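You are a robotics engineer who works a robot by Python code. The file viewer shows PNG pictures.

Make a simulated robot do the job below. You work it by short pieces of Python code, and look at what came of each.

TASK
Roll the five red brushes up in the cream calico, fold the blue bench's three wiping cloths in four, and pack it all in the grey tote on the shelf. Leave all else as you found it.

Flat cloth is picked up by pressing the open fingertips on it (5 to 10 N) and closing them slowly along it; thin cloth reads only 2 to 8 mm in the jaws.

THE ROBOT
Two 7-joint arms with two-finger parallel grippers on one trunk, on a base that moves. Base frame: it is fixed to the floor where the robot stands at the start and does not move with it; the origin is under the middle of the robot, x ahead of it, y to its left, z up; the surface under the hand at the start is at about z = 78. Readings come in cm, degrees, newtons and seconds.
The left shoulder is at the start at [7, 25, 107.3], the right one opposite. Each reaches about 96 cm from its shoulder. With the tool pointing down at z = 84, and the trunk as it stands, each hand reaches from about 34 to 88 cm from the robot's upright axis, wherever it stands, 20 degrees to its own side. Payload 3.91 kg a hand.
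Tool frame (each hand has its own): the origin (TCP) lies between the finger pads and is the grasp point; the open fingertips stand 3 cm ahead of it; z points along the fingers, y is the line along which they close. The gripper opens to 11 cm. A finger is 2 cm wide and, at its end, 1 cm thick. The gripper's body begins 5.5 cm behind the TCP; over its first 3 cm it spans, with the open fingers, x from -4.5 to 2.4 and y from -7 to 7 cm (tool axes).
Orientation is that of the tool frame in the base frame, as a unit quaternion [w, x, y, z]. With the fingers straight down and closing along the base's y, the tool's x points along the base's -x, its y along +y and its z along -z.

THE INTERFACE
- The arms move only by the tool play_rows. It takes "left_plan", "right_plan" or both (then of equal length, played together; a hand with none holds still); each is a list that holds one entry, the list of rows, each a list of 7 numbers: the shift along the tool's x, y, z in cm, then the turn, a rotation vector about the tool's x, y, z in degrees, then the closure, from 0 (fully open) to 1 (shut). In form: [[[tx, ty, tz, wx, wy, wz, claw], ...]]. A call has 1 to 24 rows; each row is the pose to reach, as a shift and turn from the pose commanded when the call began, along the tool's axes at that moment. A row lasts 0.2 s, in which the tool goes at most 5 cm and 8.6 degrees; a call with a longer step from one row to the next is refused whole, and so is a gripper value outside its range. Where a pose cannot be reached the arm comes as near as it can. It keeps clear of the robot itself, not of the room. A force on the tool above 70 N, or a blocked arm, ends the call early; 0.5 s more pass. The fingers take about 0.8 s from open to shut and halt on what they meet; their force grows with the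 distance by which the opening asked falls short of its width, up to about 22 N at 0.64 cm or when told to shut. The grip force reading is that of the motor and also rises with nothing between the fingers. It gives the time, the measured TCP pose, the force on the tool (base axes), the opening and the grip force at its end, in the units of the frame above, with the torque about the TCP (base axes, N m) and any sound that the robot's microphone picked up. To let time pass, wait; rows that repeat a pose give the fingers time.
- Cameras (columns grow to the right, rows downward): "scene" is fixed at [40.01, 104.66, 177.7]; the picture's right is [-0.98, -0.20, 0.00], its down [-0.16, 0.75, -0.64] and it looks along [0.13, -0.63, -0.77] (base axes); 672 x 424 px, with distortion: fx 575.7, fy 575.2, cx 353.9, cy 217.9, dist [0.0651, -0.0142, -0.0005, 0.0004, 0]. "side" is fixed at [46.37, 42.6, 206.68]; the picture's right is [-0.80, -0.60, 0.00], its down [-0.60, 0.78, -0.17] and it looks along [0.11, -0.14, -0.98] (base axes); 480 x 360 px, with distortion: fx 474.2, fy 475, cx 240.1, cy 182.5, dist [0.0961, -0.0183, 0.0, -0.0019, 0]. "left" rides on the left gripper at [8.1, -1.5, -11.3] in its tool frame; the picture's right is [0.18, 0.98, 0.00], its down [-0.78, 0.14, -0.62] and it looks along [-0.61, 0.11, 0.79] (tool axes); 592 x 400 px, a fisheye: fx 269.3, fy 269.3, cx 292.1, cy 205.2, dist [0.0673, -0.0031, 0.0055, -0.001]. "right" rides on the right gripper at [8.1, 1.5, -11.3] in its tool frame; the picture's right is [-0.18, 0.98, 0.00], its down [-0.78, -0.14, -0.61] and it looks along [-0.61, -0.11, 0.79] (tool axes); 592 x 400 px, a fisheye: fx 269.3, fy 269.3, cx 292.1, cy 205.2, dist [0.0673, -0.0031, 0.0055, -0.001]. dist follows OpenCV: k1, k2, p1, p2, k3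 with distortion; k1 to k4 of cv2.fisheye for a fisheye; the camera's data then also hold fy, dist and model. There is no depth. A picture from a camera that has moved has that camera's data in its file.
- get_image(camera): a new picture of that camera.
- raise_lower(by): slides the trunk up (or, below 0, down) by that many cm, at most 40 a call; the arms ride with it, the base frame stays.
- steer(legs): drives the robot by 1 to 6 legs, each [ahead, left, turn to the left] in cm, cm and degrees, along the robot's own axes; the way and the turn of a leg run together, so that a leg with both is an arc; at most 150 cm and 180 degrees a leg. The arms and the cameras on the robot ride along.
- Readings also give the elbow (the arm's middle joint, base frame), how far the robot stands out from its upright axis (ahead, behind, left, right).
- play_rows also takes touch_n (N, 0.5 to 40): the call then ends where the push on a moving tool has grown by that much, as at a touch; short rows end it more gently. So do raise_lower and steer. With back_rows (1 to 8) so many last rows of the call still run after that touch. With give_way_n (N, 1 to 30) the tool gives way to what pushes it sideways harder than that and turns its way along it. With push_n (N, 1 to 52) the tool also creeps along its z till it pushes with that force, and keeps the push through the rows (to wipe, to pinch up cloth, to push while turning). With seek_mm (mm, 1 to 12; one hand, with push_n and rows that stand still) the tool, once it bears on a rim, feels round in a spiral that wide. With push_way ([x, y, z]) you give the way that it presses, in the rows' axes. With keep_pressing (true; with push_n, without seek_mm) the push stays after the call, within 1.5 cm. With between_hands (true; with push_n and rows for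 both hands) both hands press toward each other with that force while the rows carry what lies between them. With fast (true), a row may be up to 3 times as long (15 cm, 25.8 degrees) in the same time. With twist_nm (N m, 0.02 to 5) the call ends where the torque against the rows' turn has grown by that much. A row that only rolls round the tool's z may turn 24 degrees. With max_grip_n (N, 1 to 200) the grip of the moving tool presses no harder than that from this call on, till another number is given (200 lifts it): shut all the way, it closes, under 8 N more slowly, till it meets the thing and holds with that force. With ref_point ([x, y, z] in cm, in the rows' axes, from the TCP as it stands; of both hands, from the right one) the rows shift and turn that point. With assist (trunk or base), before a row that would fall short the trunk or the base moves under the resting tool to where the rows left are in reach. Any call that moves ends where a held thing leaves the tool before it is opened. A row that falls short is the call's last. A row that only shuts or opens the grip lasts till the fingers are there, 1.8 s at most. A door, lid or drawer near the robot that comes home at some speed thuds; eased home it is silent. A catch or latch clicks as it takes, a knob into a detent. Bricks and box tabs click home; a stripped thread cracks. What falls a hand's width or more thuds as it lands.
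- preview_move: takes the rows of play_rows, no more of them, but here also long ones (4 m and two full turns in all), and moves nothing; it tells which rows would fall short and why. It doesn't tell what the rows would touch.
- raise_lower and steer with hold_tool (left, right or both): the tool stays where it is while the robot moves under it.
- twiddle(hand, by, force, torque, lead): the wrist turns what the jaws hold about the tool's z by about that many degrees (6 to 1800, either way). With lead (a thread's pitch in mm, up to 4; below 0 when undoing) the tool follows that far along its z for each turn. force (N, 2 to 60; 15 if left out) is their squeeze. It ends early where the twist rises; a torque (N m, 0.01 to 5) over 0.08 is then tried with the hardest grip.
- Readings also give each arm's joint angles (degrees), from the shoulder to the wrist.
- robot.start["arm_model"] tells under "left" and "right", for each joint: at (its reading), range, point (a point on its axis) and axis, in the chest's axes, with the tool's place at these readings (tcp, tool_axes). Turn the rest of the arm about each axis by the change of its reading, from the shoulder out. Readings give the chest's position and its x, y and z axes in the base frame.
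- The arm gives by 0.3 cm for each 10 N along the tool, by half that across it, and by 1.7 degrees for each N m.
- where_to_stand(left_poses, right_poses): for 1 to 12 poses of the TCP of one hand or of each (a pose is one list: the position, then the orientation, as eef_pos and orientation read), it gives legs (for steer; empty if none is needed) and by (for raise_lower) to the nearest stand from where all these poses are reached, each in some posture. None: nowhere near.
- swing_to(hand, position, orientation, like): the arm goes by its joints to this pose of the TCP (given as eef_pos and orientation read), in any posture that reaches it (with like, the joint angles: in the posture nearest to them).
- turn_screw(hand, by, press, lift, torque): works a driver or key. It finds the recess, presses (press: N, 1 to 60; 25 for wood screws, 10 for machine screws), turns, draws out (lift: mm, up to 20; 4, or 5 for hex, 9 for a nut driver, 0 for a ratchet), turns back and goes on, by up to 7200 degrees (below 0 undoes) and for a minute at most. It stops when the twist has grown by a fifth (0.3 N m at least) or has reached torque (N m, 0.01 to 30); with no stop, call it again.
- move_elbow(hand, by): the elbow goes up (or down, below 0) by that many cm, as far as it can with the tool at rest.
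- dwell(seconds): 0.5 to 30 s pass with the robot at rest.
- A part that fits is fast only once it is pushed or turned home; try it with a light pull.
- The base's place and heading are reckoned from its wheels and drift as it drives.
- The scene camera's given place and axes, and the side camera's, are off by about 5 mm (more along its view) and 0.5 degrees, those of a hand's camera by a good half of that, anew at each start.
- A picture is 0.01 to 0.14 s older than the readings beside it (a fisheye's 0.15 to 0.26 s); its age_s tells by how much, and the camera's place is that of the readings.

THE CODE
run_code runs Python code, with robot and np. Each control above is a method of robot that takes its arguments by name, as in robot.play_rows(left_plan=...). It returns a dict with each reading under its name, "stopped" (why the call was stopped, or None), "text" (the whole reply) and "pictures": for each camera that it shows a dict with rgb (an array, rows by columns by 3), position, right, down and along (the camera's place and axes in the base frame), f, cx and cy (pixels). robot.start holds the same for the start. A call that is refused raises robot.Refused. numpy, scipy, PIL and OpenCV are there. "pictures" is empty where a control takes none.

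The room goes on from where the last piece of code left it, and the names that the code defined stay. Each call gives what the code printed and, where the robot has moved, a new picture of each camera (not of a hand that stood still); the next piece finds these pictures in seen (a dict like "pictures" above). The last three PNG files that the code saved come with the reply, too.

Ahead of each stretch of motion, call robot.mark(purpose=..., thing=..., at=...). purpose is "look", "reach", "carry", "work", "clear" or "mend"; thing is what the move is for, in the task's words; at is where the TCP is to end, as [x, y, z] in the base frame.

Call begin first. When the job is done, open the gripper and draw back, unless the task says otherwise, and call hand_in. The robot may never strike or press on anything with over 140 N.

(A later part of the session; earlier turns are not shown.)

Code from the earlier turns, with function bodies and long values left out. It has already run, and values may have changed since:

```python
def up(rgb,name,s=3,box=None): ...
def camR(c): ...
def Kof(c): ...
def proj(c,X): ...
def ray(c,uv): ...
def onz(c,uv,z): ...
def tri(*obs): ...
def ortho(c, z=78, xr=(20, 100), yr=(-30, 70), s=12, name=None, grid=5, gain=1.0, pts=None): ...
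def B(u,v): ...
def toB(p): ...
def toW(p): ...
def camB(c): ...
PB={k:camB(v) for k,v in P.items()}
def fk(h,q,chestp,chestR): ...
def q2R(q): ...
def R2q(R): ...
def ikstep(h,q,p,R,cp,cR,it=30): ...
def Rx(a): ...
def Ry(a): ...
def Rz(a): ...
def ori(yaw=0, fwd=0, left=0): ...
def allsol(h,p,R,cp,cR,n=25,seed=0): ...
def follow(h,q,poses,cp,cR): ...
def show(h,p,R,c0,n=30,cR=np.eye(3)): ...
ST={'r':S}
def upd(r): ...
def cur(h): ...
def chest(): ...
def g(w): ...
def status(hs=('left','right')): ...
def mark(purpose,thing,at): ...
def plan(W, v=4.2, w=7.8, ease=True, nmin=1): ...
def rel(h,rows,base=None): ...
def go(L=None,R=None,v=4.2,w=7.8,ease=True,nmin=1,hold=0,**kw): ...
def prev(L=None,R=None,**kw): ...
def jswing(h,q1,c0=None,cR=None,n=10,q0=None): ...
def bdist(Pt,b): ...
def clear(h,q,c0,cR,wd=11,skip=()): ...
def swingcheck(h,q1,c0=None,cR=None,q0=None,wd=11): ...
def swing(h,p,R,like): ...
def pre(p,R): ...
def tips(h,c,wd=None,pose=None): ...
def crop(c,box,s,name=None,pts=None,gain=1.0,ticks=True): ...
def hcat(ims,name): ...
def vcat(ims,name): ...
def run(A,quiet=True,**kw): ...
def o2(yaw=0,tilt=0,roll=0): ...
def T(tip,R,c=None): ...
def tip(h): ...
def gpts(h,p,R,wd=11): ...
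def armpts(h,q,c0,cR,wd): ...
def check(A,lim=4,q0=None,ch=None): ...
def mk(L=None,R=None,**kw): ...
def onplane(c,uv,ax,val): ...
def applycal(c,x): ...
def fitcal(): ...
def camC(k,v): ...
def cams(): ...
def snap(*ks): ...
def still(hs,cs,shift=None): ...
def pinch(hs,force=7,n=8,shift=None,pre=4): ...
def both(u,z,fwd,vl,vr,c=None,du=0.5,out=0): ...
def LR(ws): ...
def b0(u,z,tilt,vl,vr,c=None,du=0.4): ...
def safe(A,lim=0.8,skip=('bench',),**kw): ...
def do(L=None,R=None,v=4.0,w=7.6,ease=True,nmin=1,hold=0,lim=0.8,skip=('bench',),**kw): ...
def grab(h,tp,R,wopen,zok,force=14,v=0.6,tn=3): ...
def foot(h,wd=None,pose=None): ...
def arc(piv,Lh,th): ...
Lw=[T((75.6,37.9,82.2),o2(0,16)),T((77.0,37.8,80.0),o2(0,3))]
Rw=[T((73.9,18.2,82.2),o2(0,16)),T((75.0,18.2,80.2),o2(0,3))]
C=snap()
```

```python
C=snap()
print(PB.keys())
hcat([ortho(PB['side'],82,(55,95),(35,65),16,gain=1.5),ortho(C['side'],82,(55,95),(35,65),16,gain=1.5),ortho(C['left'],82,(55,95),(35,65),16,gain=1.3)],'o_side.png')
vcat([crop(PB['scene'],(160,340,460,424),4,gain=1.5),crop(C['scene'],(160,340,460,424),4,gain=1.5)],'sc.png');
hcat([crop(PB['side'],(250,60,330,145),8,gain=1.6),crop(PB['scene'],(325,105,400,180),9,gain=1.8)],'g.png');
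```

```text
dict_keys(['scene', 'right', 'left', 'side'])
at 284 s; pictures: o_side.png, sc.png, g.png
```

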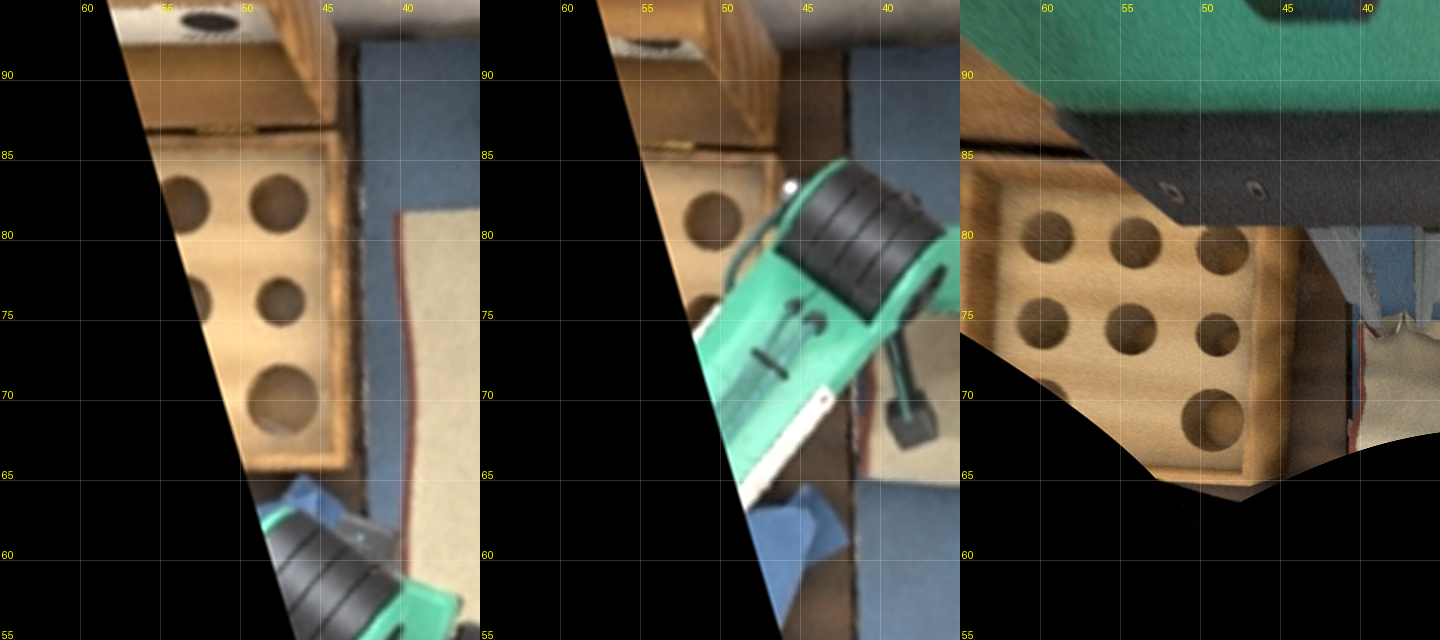

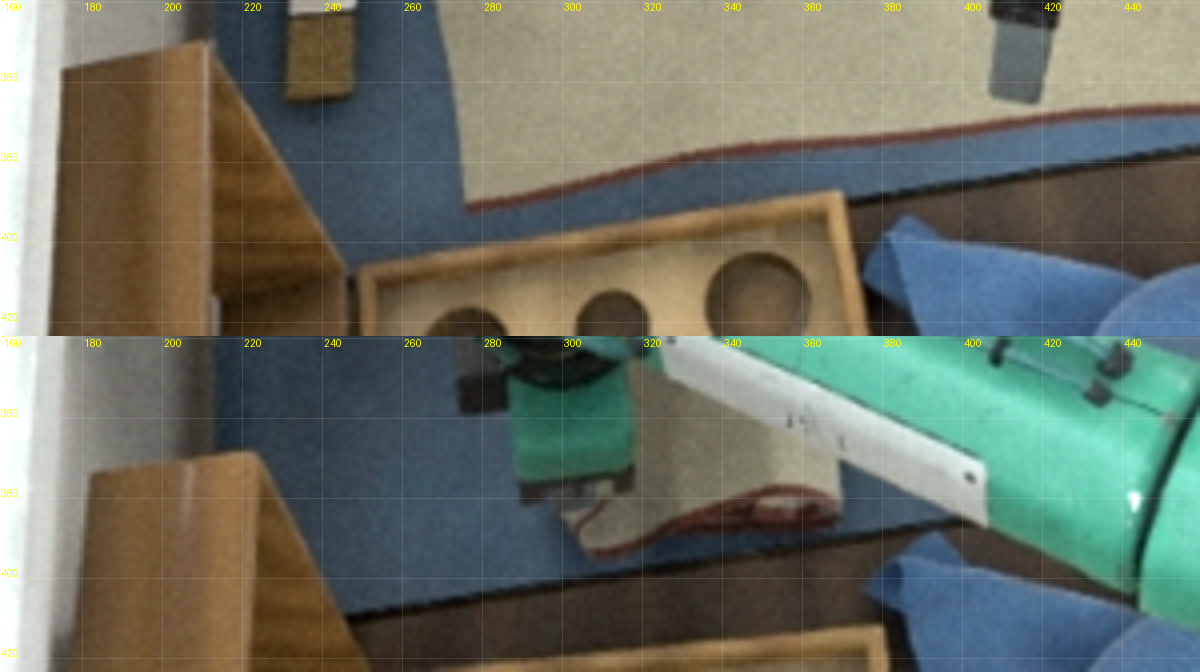

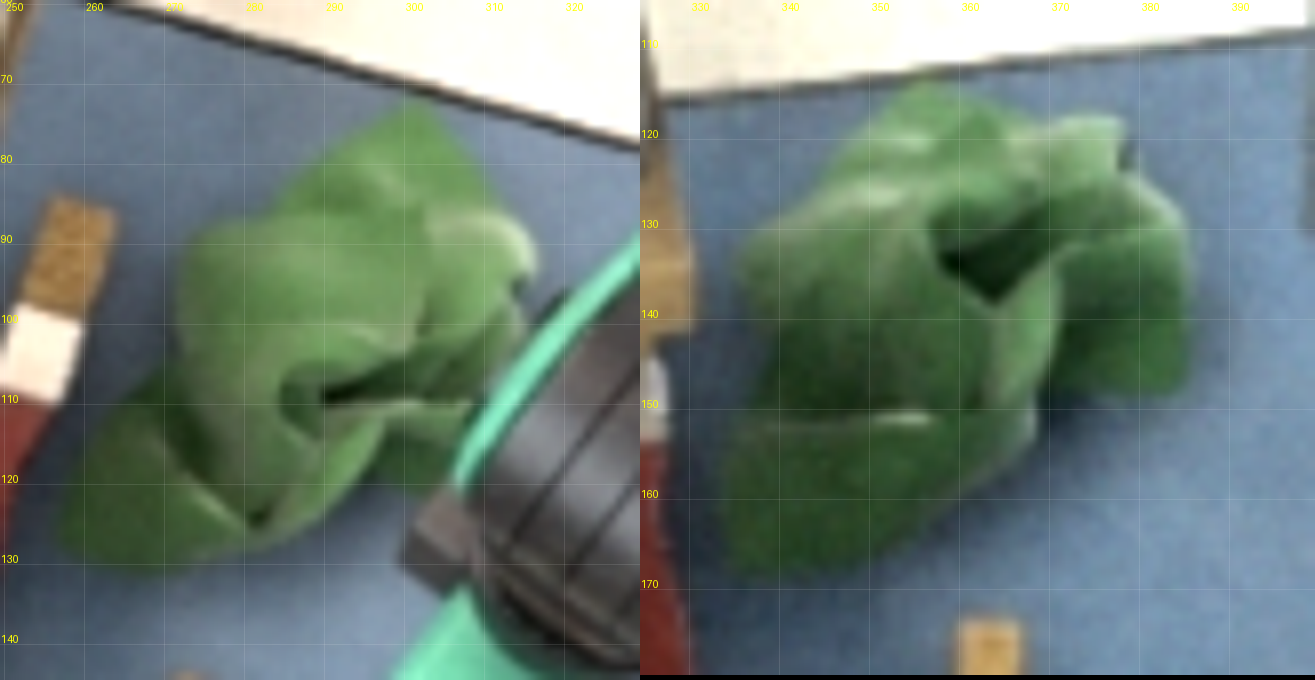

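```python
hcat([crop(C['left'],(350,0,592,330),3,gain=1.3),crop(C['scene'],(340,395,400,424),10,gain=1.5)],'h.png')
hcat([crop(PB['side'],(20,295,160,360),5,gain=1.5),crop(C['side'],(20,295,160,360),5,gain=1.5)],'o_side.png');
```

```text
at 284 s; pictures: h.png, o_side.png
```

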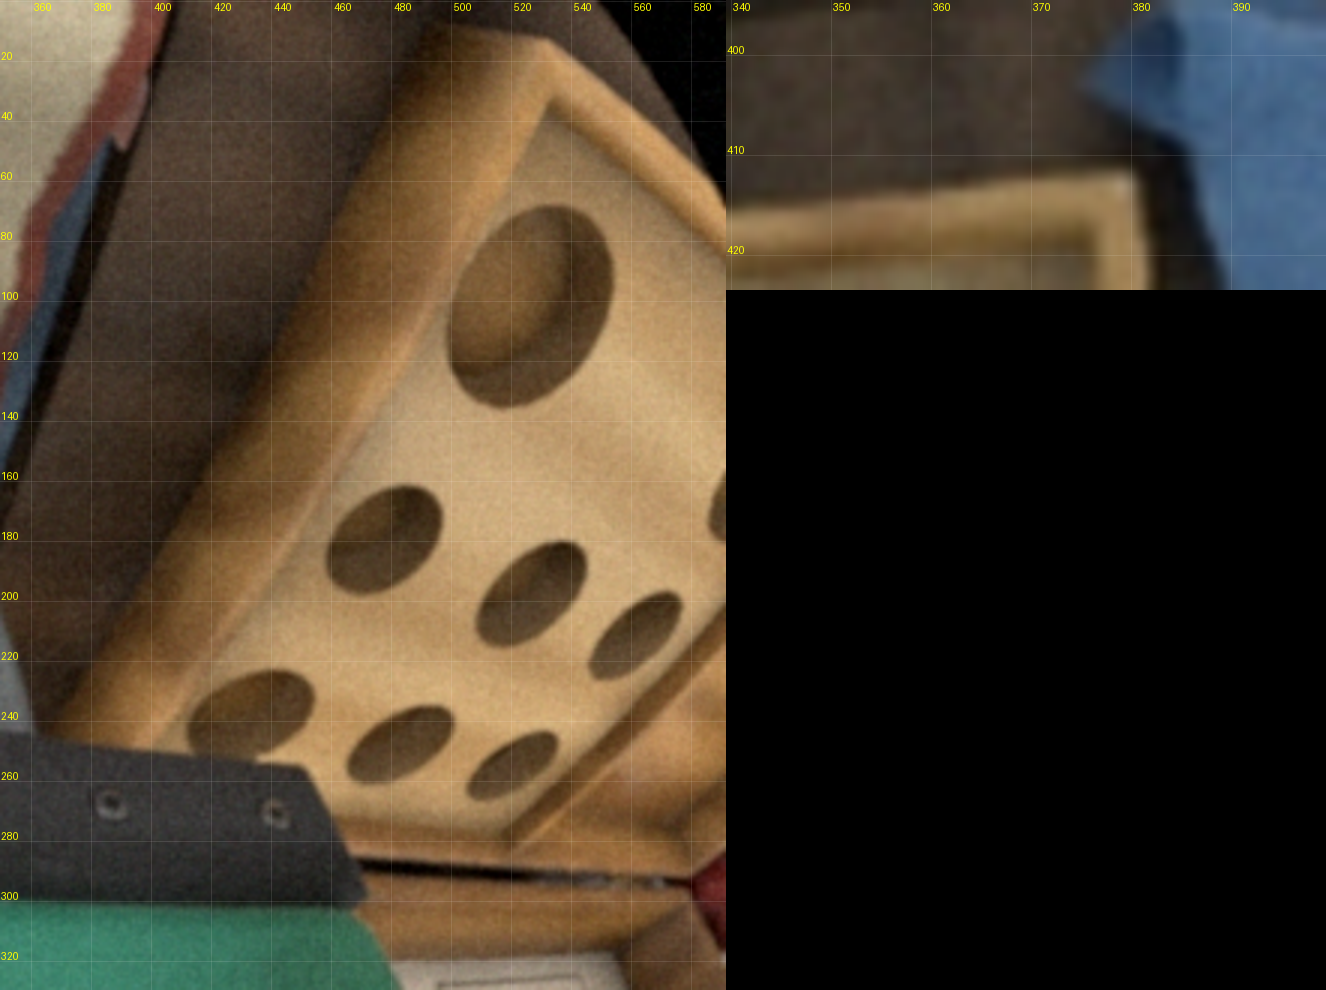

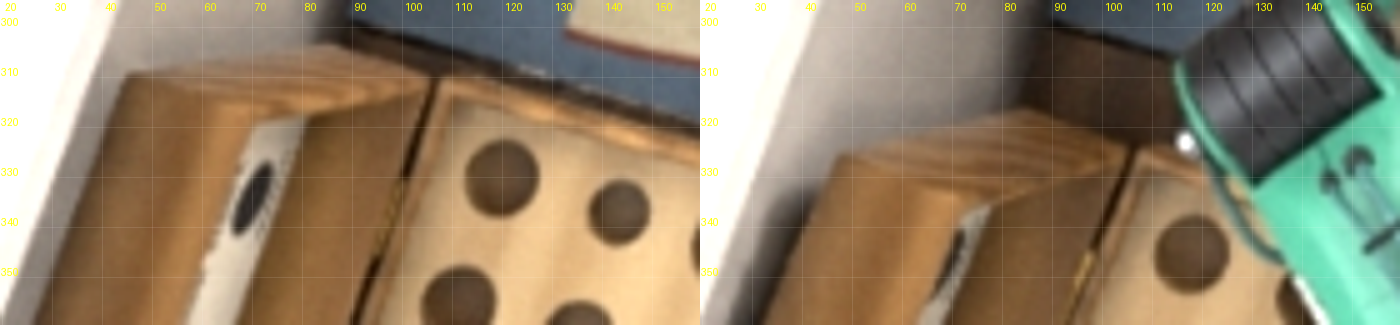

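```python
print('corner',tri((C['left'],(532,12)),(C['scene'],(380.3,411.7))))
print('hole',tri((C['left'],(433,239)),(C['side'],(117.8,345.3))))
for z in (81,81.5,82,82.5):
    print(z,'then',onz(PB['scene'],(369.5,387.5),z).round(1),onz(PB['side'],(106.5,310),z).round(1),'now',onz(C['scene'],(380.3,411.7),z).round(1),onz(C['side'],(107.5,323.5),z).round(1), 'L',onz(C['left'],(532,12),z).round(1),onz(C['left'],(533,33),z).round(1),onz(C['left'],(460,152),z).round(1),onz(C['left'],(448,150),z).round(1))
print(onz(C['left'],(497,8),78).round(1),onz(C['left'],(430,140),78).round(1))
```

```text
corner (array([64.37, 47.49, 81.25]), [0.01, 0.01])
hole (array([81.59, 50.9 , 79.71]), [0.01, 0.01])
81 then [64.6 43.1 81. ] [87.4 44.2 81. ] now [64.3 47.4 81. ] [85.6 46.5 81. ] L [64.3 47.7 81. ] [65.2 48.3 81. ] [73.  47.3 81. ] [73.1 46.5 81. ]
81.5 then [64.6 43.3 81.5] [87.2 44.1 81.5] now [64.4 47.6 81.5] [85.5 46.4 81.5] L [64.5 47.3 81.5] [65.3 47.9 81.5] [72.8 46.9 81.5] [72.9 46.1 81.5]
82 then [64.7 43.6 82. ] [87.1 44.  82. ] now [64.4 47.8 82. ] [85.4 46.3 82. ] L [64.6 46.8 82. ] [65.4 47.4 82. ] [72.6 46.5 82. ] [72.7 45.7 82. ]
82.5 then [64.7 43.8 82.5] [87.  43.9 82.5] now [64.5 48.  82.5] [85.3 46.2 82.5] L [64.7 46.4 82.5] [65.5 46.9 82.5] [72.4 46.1 82.5] [72.5 45.3 82.5]
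[64.4 47.7 78. ] [73.9 47.  78. ]
at 284 s; pictures: none, as the robot has not moved
```

```python
z=81.2
a0,b0_=onz(C['scene'],(369.5,387.5),z),onz(C['side'],(106.5,310),z)
a1,b1=onz(C['scene'],(380.3,411.7),z),onz(C['side'],(107.5,323.5),z)
print(a0.round(2),b0_.round(2),a1.round(2),b1.round(2))
ang=lambda a,b: np.degrees(np.arctan2(b[1]-a[1],b[0]-a[0]))
print(ang(a0,b0_),ang(a1,b1),np.linalg.norm(a0-b0_),np.linalg.norm(a1-b1))
print('far corner scene then',onz(C['scene'],(248.5,406.5),z).round(2), ang(a0,onz(C['scene'],(248.5,406.5),z)))
print('now along wall scene',onz(C['scene'],(280,422.5),z).round(2), ang(a1,onz(C['scene'],(280,422.5),z)))
print('L', onz(C['left'],(460,152),z).round(1),onz(C['left'],(448,150),z).round(1),onz(C['left'],(415,221),z).round(1))
```

```text
[65.5  43.02 81.2 ] [86.96 43.51 81.2 ] [64.36 47.47 81.2 ] [85.57 46.48 81.2 ]
1.3270520947733755 -2.6840810442889187 21.465127049862794 21.23799170103408
far corner scene then [86.41 43.35 81.2 ] 0.9064891899728037
now along wall scene [81.25 46.86 81.2 ] -2.072585662545143
L [72.9 47.2 81.2] [73.  46.3 81.2] [78.7 46.9 81.2]
at 284 s; pictures: none, as the robot has not moved
```

```python
Rb=o2(-2.5,3)
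Lw=[T((77.0,38.2,82.3),o2(0,3),g(2.7)),T((77.0,41,83.8),Rb,g(3.0)),T((77,45,83.8),Rb),T((77,46.6,83.2),Rb),T((77,46.8,82.4),Rb)]
Rw=[T((75.0,18.0,82.0),o2(0,12),g(2.7)),T((72.5,15,83.5),o2(0,26)),T((65,5,85),o2(0,22),g(3.5)),T((59.5,-12,88),o2(0,12)),T((59,-22,89),o2(0,8))]
A=mk(Lw,Rw,v=4.0,w=7.6)
if safe(A,0.8,('bench','brown')):
    mark('mend','wooden box, shoved aside earlier',(77,46.8,85.4))
    r=run(A)
    status()
    C=snap()
    crop(C['left'],(150,0,450,260),3,'h.png',gain=1.2,pts=proj(C['left'],foot('left')-[0,0,1.2]))
    crop(C['right'],(130,0,450,240),4,'g.png',gain=1.5)
    ortho(C['side'],80,(54,94),(8,58),16,'o_side.png',gain=1.3);
```

```text
OK rows 15 arm-arm 8.7 {('right', 'shelf'): (1.5, 1, 33)} [] [] {'left': [91, 44, -96, 72, 91, -82, 26], 'right': [89, 65, -83, 115, 86, -91, 49]}
left p [76.96 46.72 85.46] z [ 0.05  0.   -1.  ] x [-1.    0.05 -0.05] w 3.07 gf 0.1 F [ 0.5 -0.2  0.3] q [ 90  44 -94  72  90 -83  26] elb [ 42.  63. 107.]
right p [ 58.5  -22.02  91.88] z [ 0.14  0.01 -0.99] x [-0.99  0.01 -0.14] w 3.57 gf 0.1 F [-0.1  0.4  0.1] q [ 88  65 -82 115  86 -90  50] elb [ 30. -49. 107.]
t 288.5 stopped None chest [  5.2  11.7 107.4]
at 289 s; pictures: scene, right, left, side, h.png, g.png, o_side.png
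```

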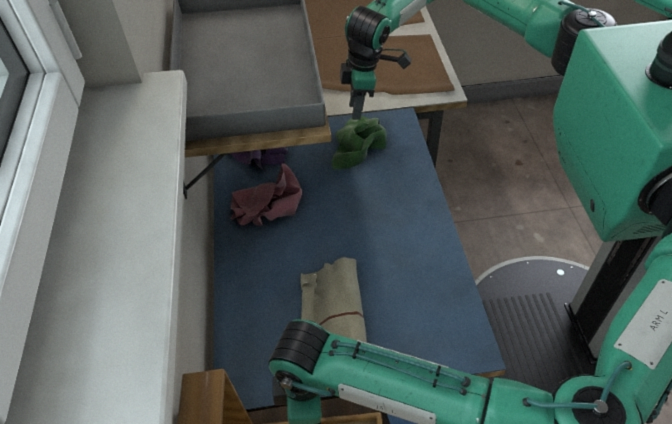

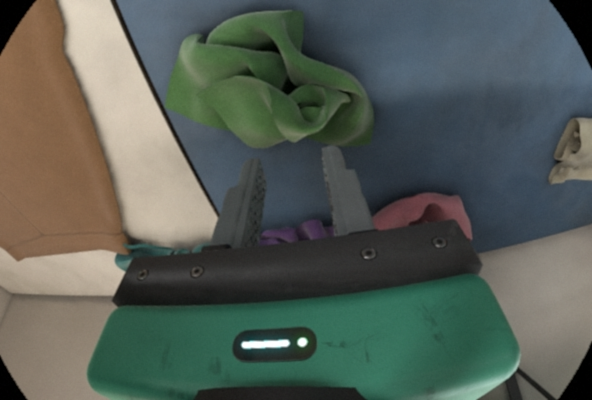

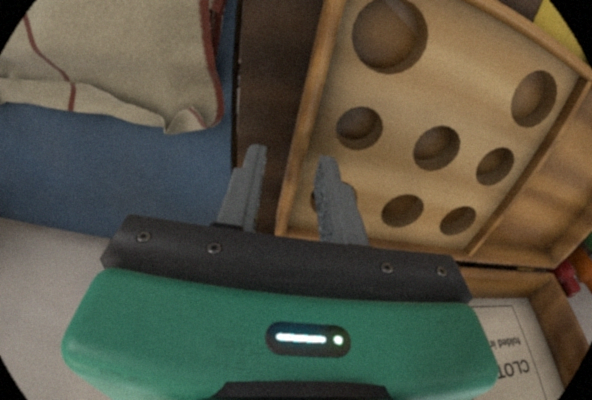

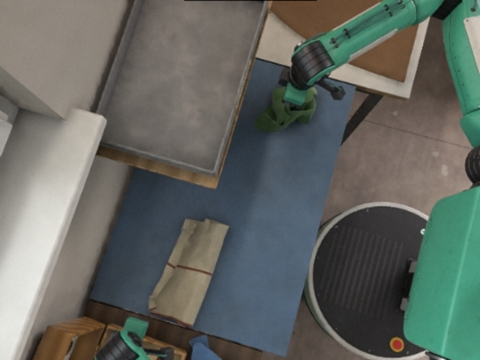

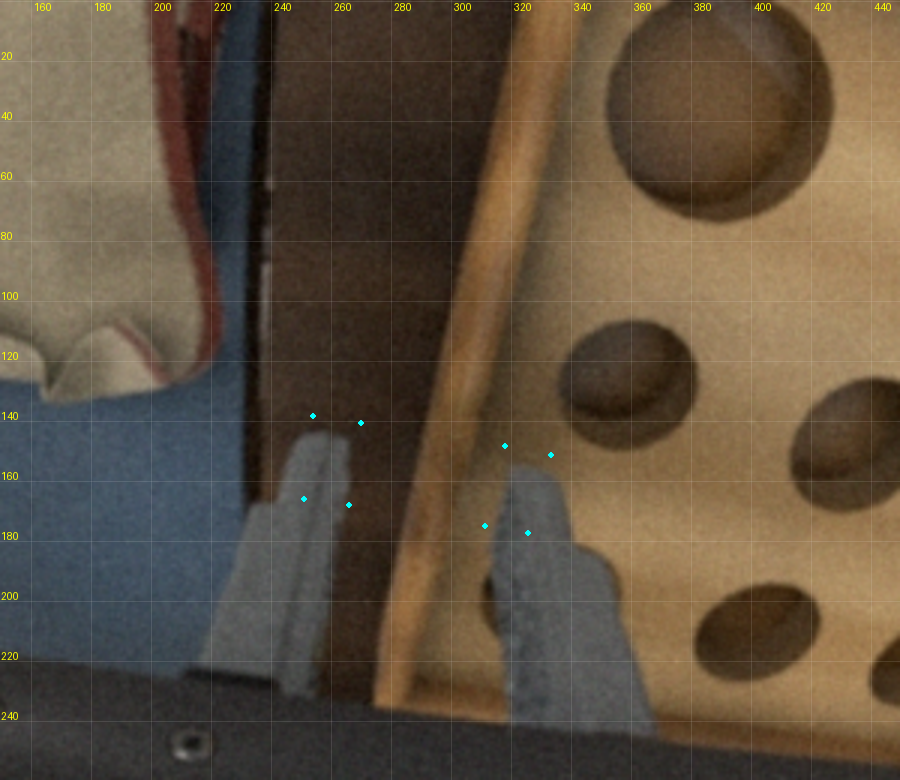

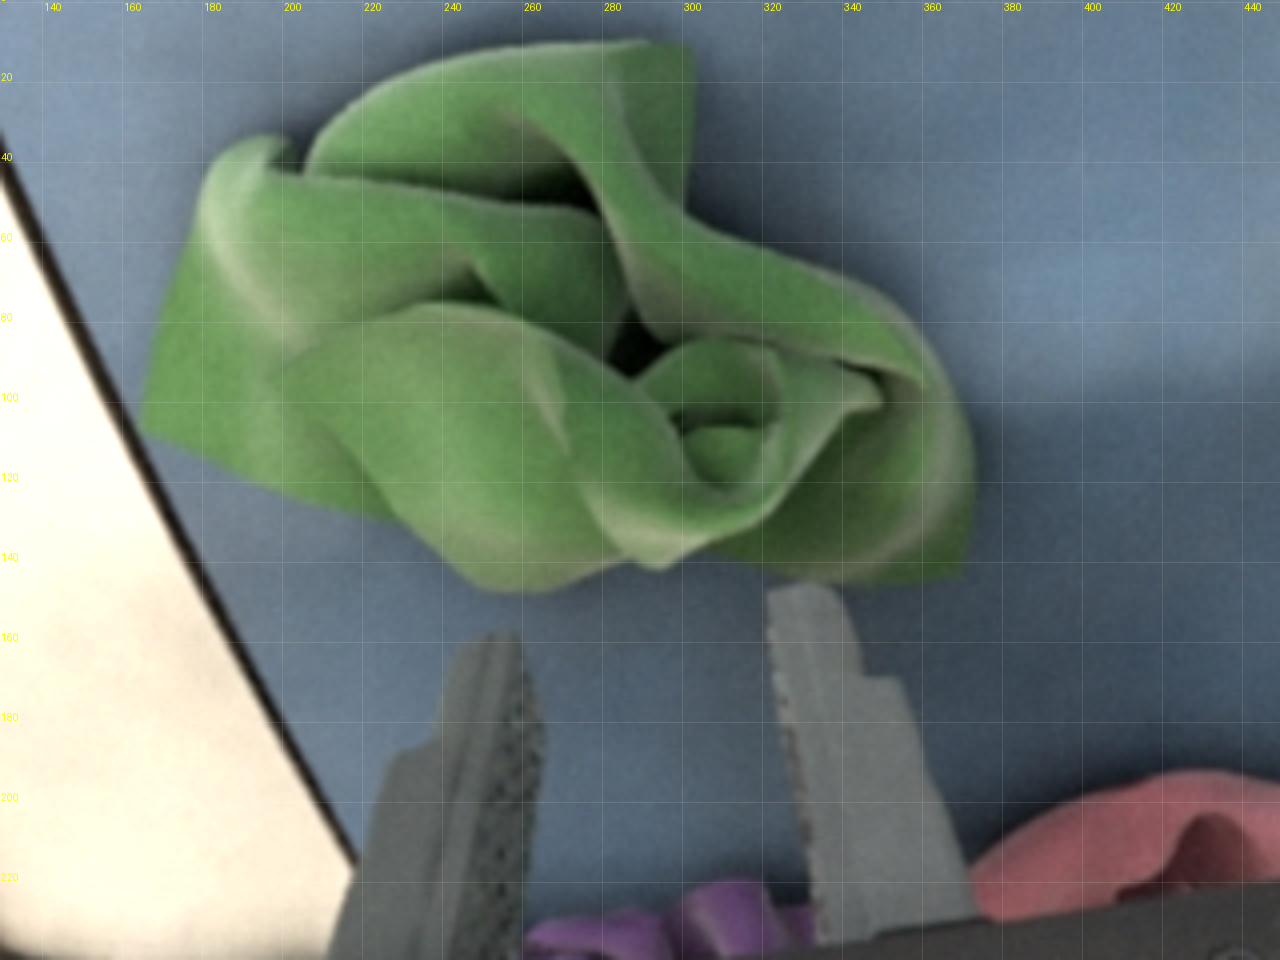

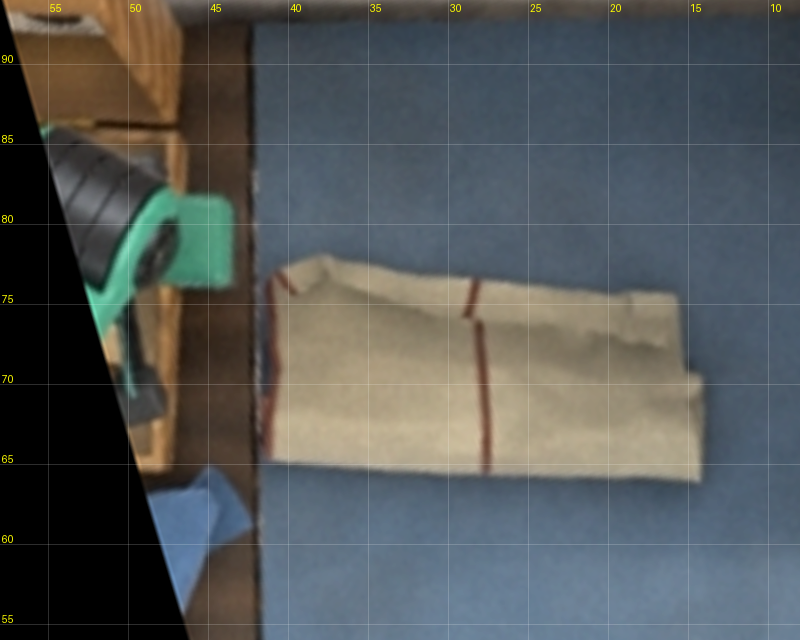

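```python
r=go([T((77,46.95,80.25),Rb)],None,v=1.0,touch_n=3,ease=False)
print(tip('left').round(2),r['stopped'])
r=go([(None,None,1.0)],None,ease=False,hold=2,max_grip_n=16); status(['left'])
if 0.4<ST['r']['left_gripper_width']<1.3:
    mark('mend','wooden box, back to its place',(78,43.4,83.3))
    r=go([T((78.0,43.35,80.3),o2(0.9,3))],None,v=0.6,touch_n=15)
    print(r['stopped']); status(['left'])
C=snap()
vcat([crop(PB['scene'],(160,340,460,424),4,gain=1.5),crop(C['scene'],(160,340,460,424),4,gain=1.5)],'sc.png');
hcat([crop(PB['side'],(20,295,220,360),3.6,gain=1.5),crop(C['side'],(20,295,220,360),3.6,gain=1.5)],'o_side.png');
```

```text
[76.97 47.01 80.26] None
left p [76.87 47.17 83.23] z [ 0.05 -0.   -1.  ] x [-1.    0.05 -0.05] w 0.82 gf 13.4 F [0.9 4.6 0.5] q [ 89  44 -96  72  90 -81  26] elb [ 42.  63. 107.]
t 291.6 stopped None chest [  5.2  11.8 107.4]
None
left p [77.83 43.32 83.15] z [ 0.05  0.   -1.  ] x [-1.   -0.01 -0.05] w 0.8 gf 13.5 F [0.7 3.  0.3] q [ 88  40 -95  71  89 -81  32] elb [ 44.  61. 106.]
t 293.9 stopped None chest [  5.2  11.8 107.4]
at 294 s; pictures: scene, left, side, sc.png, o_side.png
```

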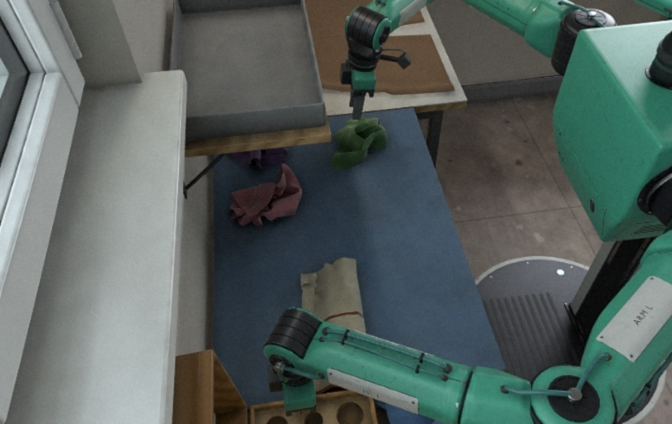

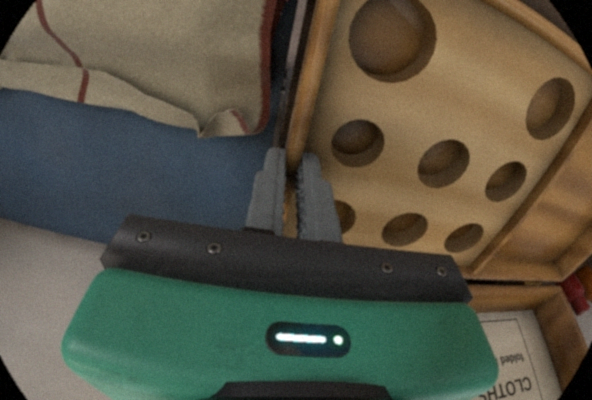

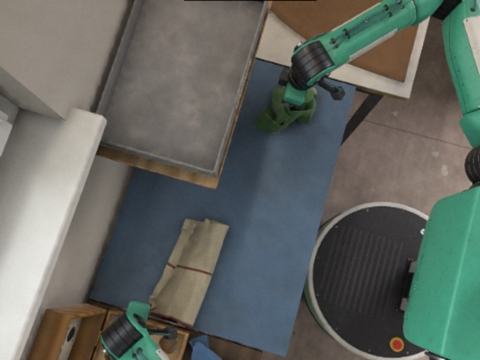

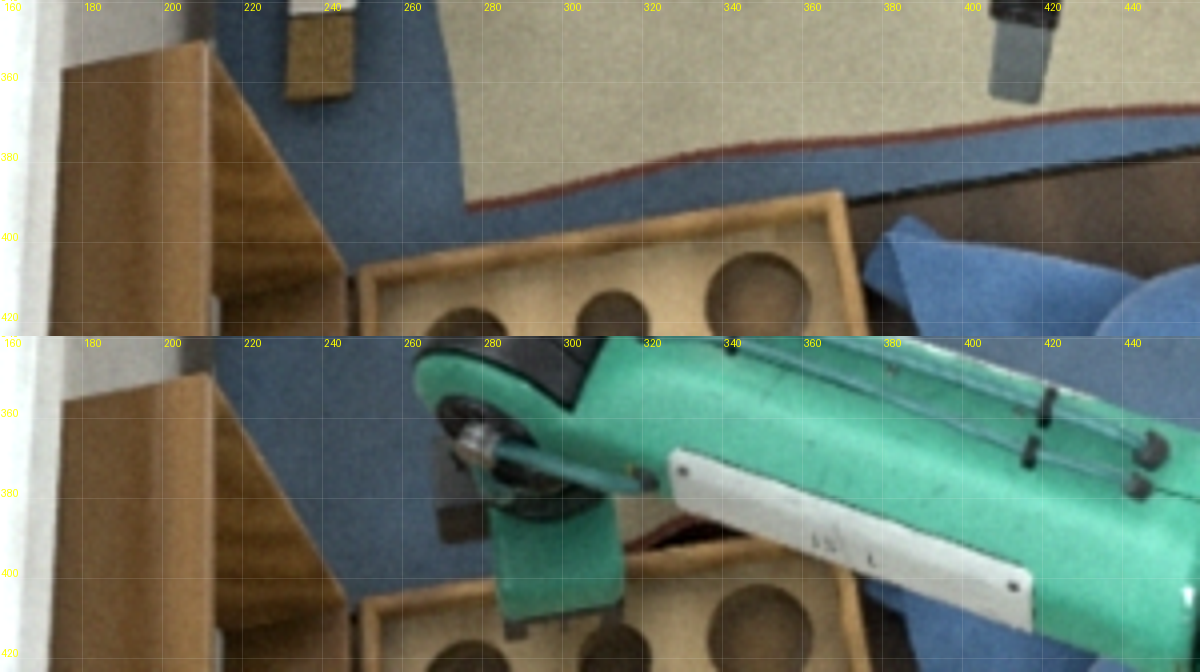

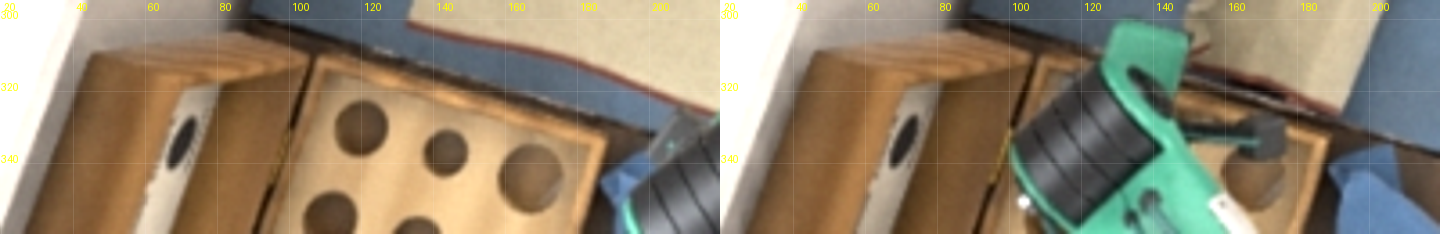

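```python
for nm,p in {'A':(164,107),'B':(302,10),'C':(370,143)}.items(): print(nm,onz(C['right'],p,78.4).round(1))
hcat([ortho(C['right'],78.4,(47,70),(-37,-9),28,gain=1.5,grid=2),ortho(C['scene'],78.2,(47,70),(-37,-9),24,gain=1.8,grid=2)],'g.png');
```

```text
A [ 56.8 -33.8  78.4]
B [ 51.4 -19.4  78.4]
C [ 65.3 -14.4  78.4]
at 294 s; pictures: g.png
```

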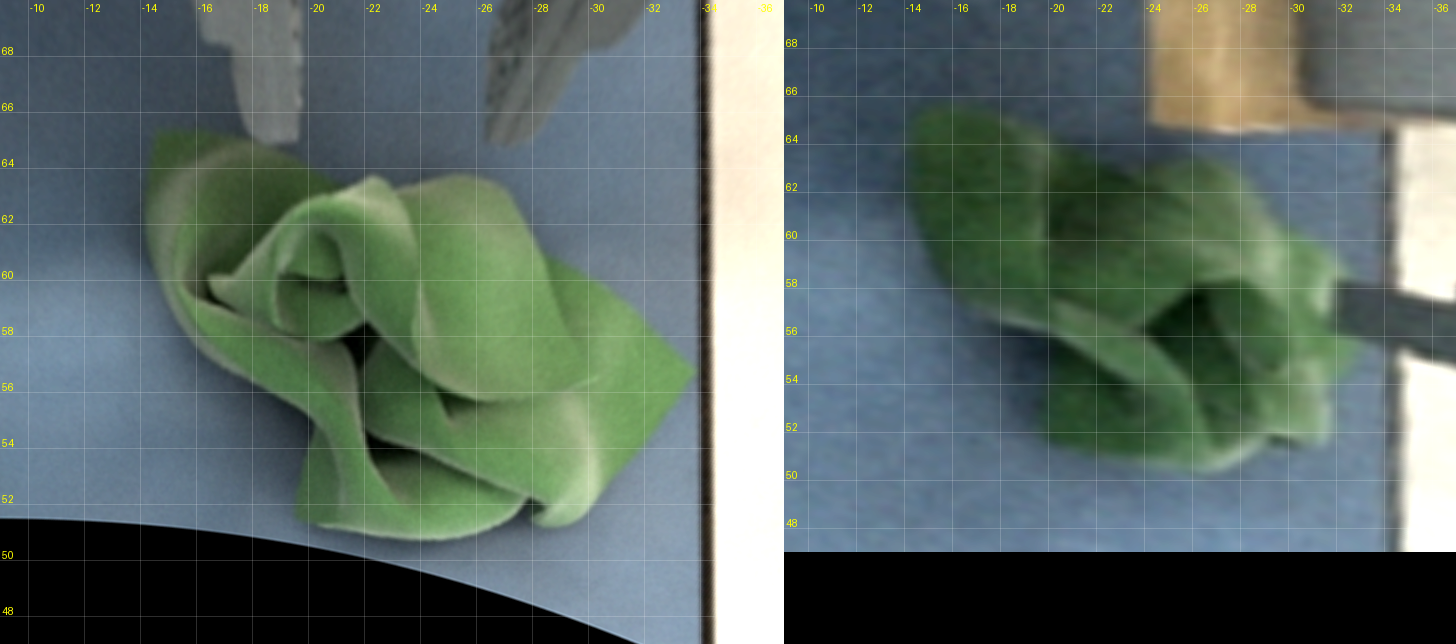

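```python
mark('clear','wooden box',(77.8,43.3,87))
r=go([(None,None,g(2.2))],None,ease=False,max_grip_n=200)
RA=o2(45,-2)
Lw=[T((77.9,43.3,83.0),o2(0,4),g(2.4)),T((73,38,86.5),o2(0,6)),T((62,20,87),o2(0,4)),T((54,0,85),o2(0,0)),T((52,-11,84),o2(0,-2))]
Rw=[T((58.8,-22.5,88.8),o2(3,8)),T((58,-25,88.2),o2(12,6),g(3.0)),T((56.3,-29.5,86),o2(32,2),g(2.4)),T((55.3,-31.7,82.5),RA),T((55.2,-31.9,80.6),RA)]
A=mk(Lw,Rw,v=4.3,w=7.6)
if safe(A,0.5,('bench','brown','white')):
    mark('reach','green wiping cloth',(55.2,-31.9,83.6))
    r=run(A); status()
    C=snap()
    hcat([crop(C['left'],(100,40,400,260),2.6,gain=1.3),crop(C['right'],(170,60,450,260),2.8,gain=1.3,pts=proj(C['right'],foot('right')-[0,0,2.2]))],'h.png')
```

```text
OK rows 17 arm-arm 9.6 {} [] [] {'left': [91, -12, -93, 77, 93, -87, 90], 'right': [81, 74, -87, 110, 85, -88, -9]}
left p [ 52.43 -11.07  86.99] z [-0.03 -0.   -1.  ] x [-1.   -0.01  0.03] w 2.21 gf 0.0 F [0.2 0.2 0. ] q [ 91 -12 -93  77  93 -87  90] elb [ 51.  26. 108.]
right p [ 55.27 -31.84  83.59] z [-0.02 -0.03 -1.  ] x [-0.71 -0.71  0.04] w 2.48 gf 0.1 F [0.3 0.1 0.1] q [ 82  74 -88 110  85 -88  -9] elb [ 24. -51. 106.]
t 299.1 stopped None chest [  5.2  11.5 107.5]
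at 299 s; pictures: scene, right, left, side, h.png
```

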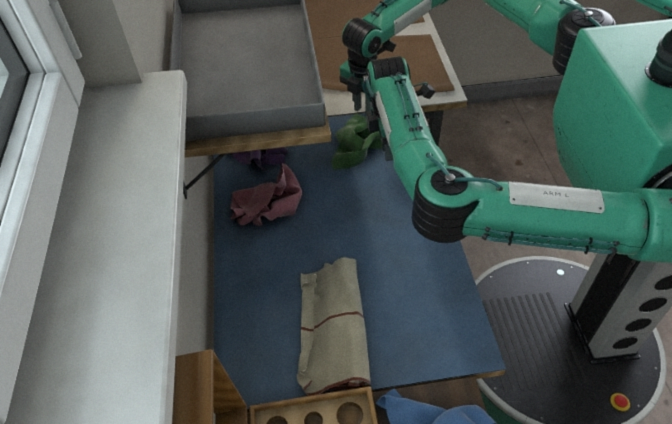

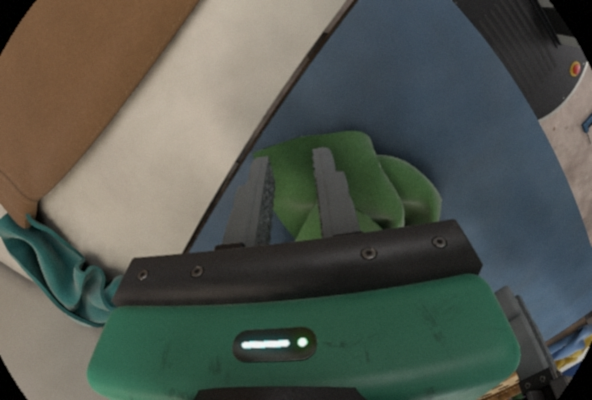

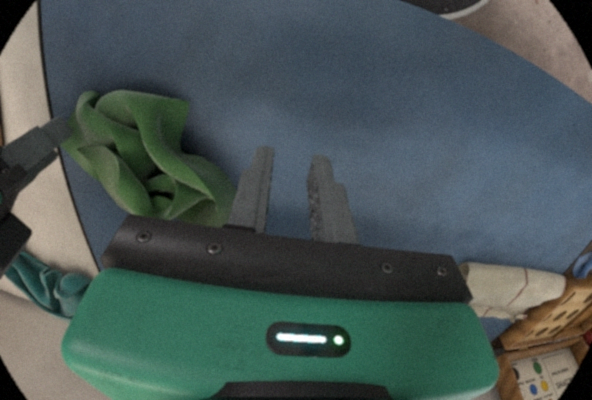

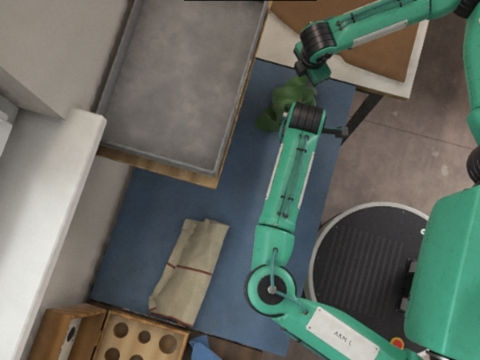

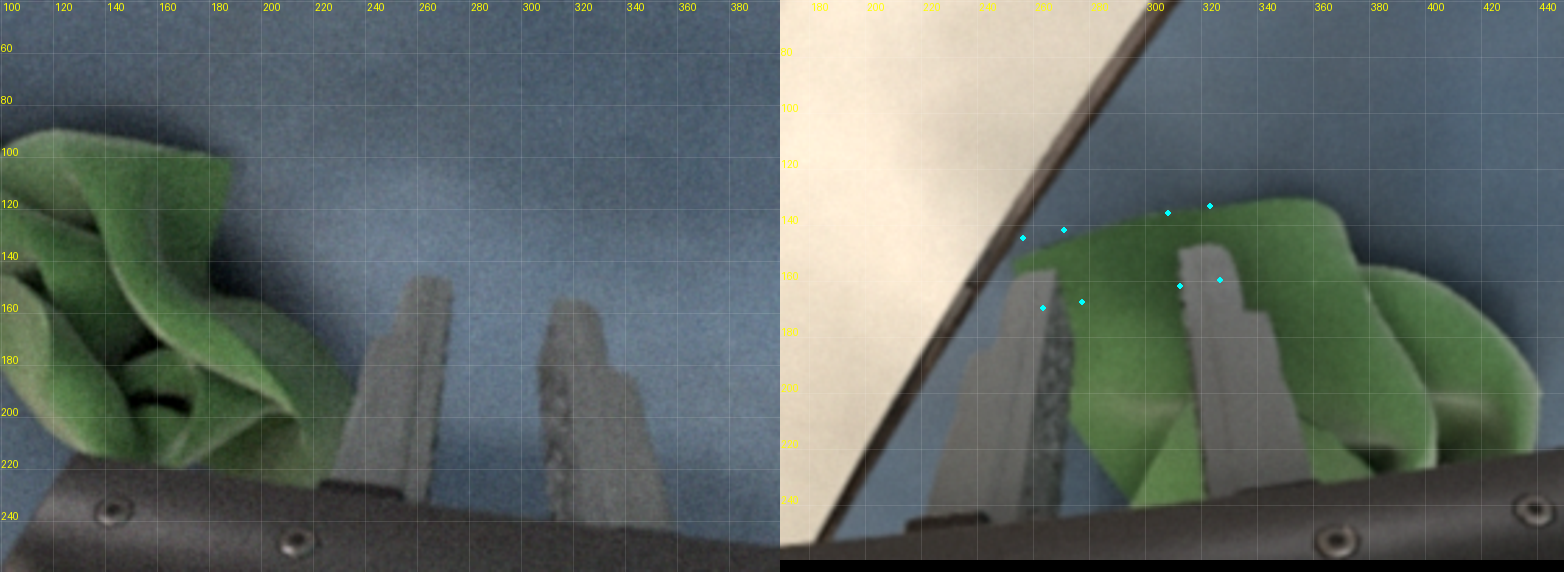

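```python
print('B',onz(C['left'],(189,101),78.1).round(1),onz(C['left'],(180,135),78.1).round(1),onz(C['left'],(150,94),78.1).round(1))
r=go(None,[T((54.75,-32.05,78.7),RA)],v=1.0,touch_n=3,ease=False)
print(tip('right').round(2),r['stopped'])
mark('work','green wiping cloth',(54.7,-32.0,81.3))
r=pinch(['right'],n=4,pre=3)
status(['right']); print(tip('right').round(2))
C=snap('left','right')
hcat([crop(C['left'],(20,40,320,260),2.6,gain=1.3),crop(C['right'],(170,60,450,260),2.8,gain=1.3)],'h.png')
```

```text
B [ 50.9 -19.5  78.1] [ 53.9 -20.2  78.1] [ 50.6 -22.8  78.1]
[ 54.78 -32.08  78.75] None
right p [ 54.84 -32.    81.37] z [-0.02 -0.02 -1.  ] x [-0.71 -0.71  0.03] w 0.86 gf 14.4 F [ 0.6 -1.   7.5] q [ 80  74 -88 110  84 -85  -9] elb [ 24. -51. 105.]
t 302.5 stopped None chest [  5.1  11.5 107.5]
[ 54.78 -32.06  78.37]
at 303 s; pictures: scene, right, side, h.png
```

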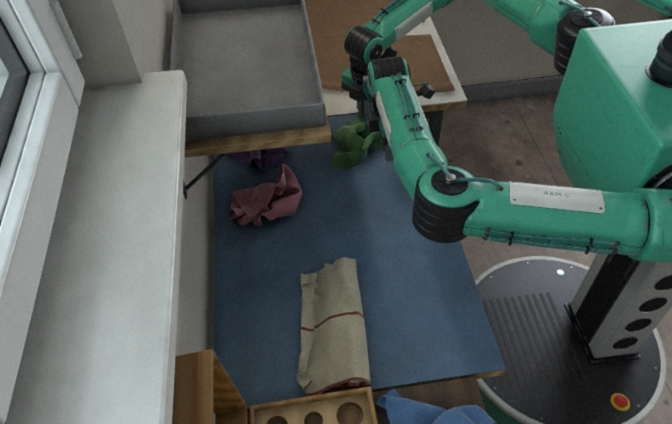

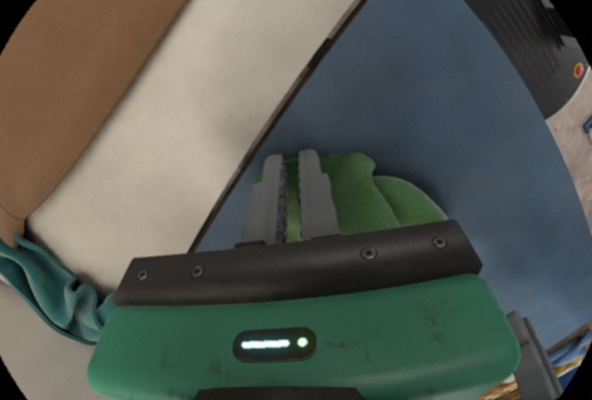

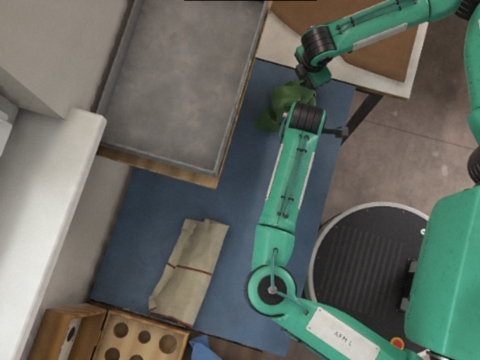

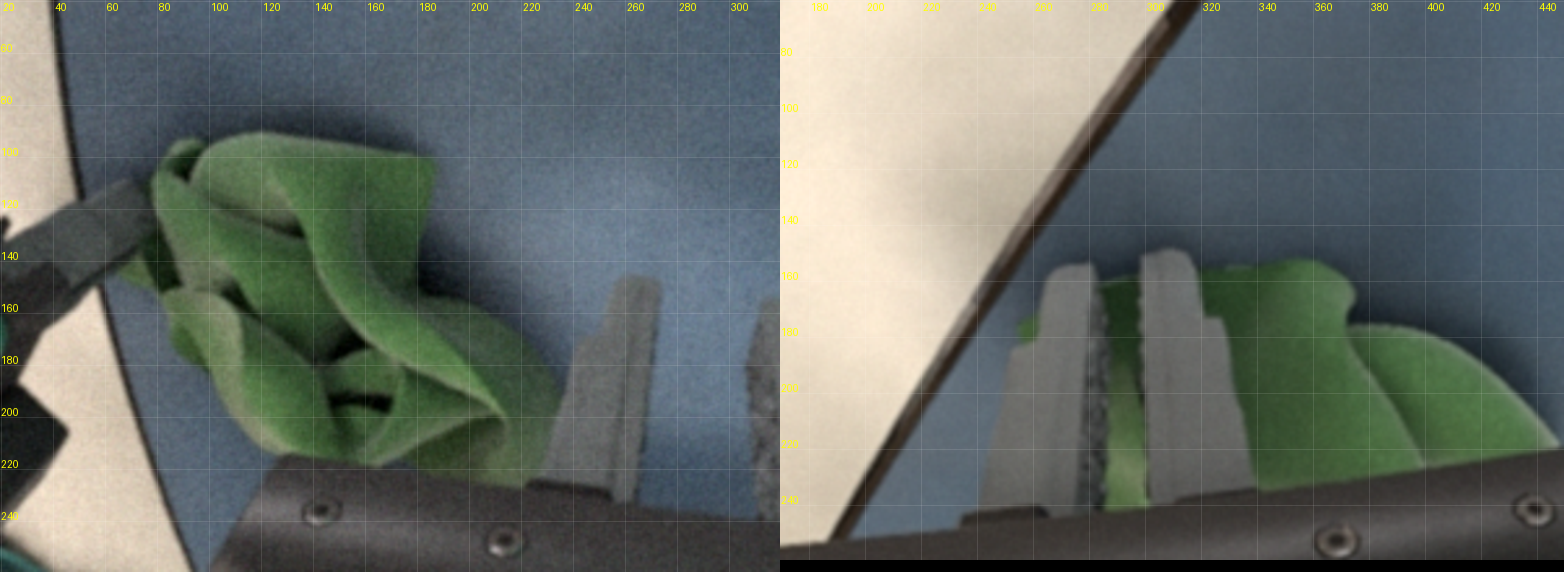

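```python
print(ST['r']['text'])
r=robot.get_image(camera='right'); print([k for k in r.keys()]); print(r['text'][:1500])
```

```text
time_s: 302.5
left_eef_pos: [53.03, 7.54, 87.0]
left_orientation: [-0.016, -0.177, 0.984, -0.005]
left_force: [-0.1, 0.2, 0.0]
left_mean force: [0.15, 0.17, -0.08]
left_moment: [-0.03, 0.0, 0.0]
left_gripper_width: 2.21
left_grip_force: 0.1
left_joint angles: [91.0, -12.2, -93.1, 77.3, 93.4, -86.7, 90.0]
left_elbow: [38.5, 41.9, 108.1]
right_eef_pos: [62.48, -11.31, 81.37]
right_orientation: [-0.013, -0.537, 0.843, -0.007]
right_force: [0.9, -0.7, 7.5]
right_mean force: [-0.2, -0.09, 5.86]
right_moment: [0.0, 0.0, 0.01]
right_gripper_width: 0.86
right_grip_force: 14.4
right_joint angles: [79.6, 74.5, -88.5, 110.2, 84.0, -84.6, -9.0]
right_elbow: [40.1, -40.0, 105.31]
right joints allow a turn about the tool's z of: [180.0, -160.0]
trunk travel left (down, up): [-51.0, 43.0]
robot x, y, heading: [0.23, 12.46, 19.9]
stands out: [56.0, 29.0, 32.0, 70.0]
chest position: [0.87, 12.56, 107.51]
chest axes: [[0.9406, 0.3395, -0.0031], [-0.3395, 0.9406, 0.0021], [0.0036, -0.0009, 1.0]]
['stopped', 'text', 'taken', 'pictures']
taken
at 303 s; pictures: none, as the robot has not moved
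```

```python
r=run(still(['right'],{'right':[(1.0,1)]*3}),push_n=7,max_grip_n=200)
status(['right'])
C=snap('left','right')
hcat([crop(C['left'],(20,40,320,260),2.6,gain=1.3),crop(C['right'],(220,120,380,250),5,gain=1.6)],'h.png')
```

```text
right p [ 54.87 -32.03  81.37] z [-0.02 -0.02 -1.  ] x [-0.71 -0.71  0.03] w 0.86 gf 14.5 F [-0.9 -0.6  7.5] q [ 80  74 -88 110  84 -85  -9] elb [ 24. -51. 105.]
t 303.3 stopped None chest [  5.1  11.5 107.5]
at 303 s; pictures: scene, side, h.png
```

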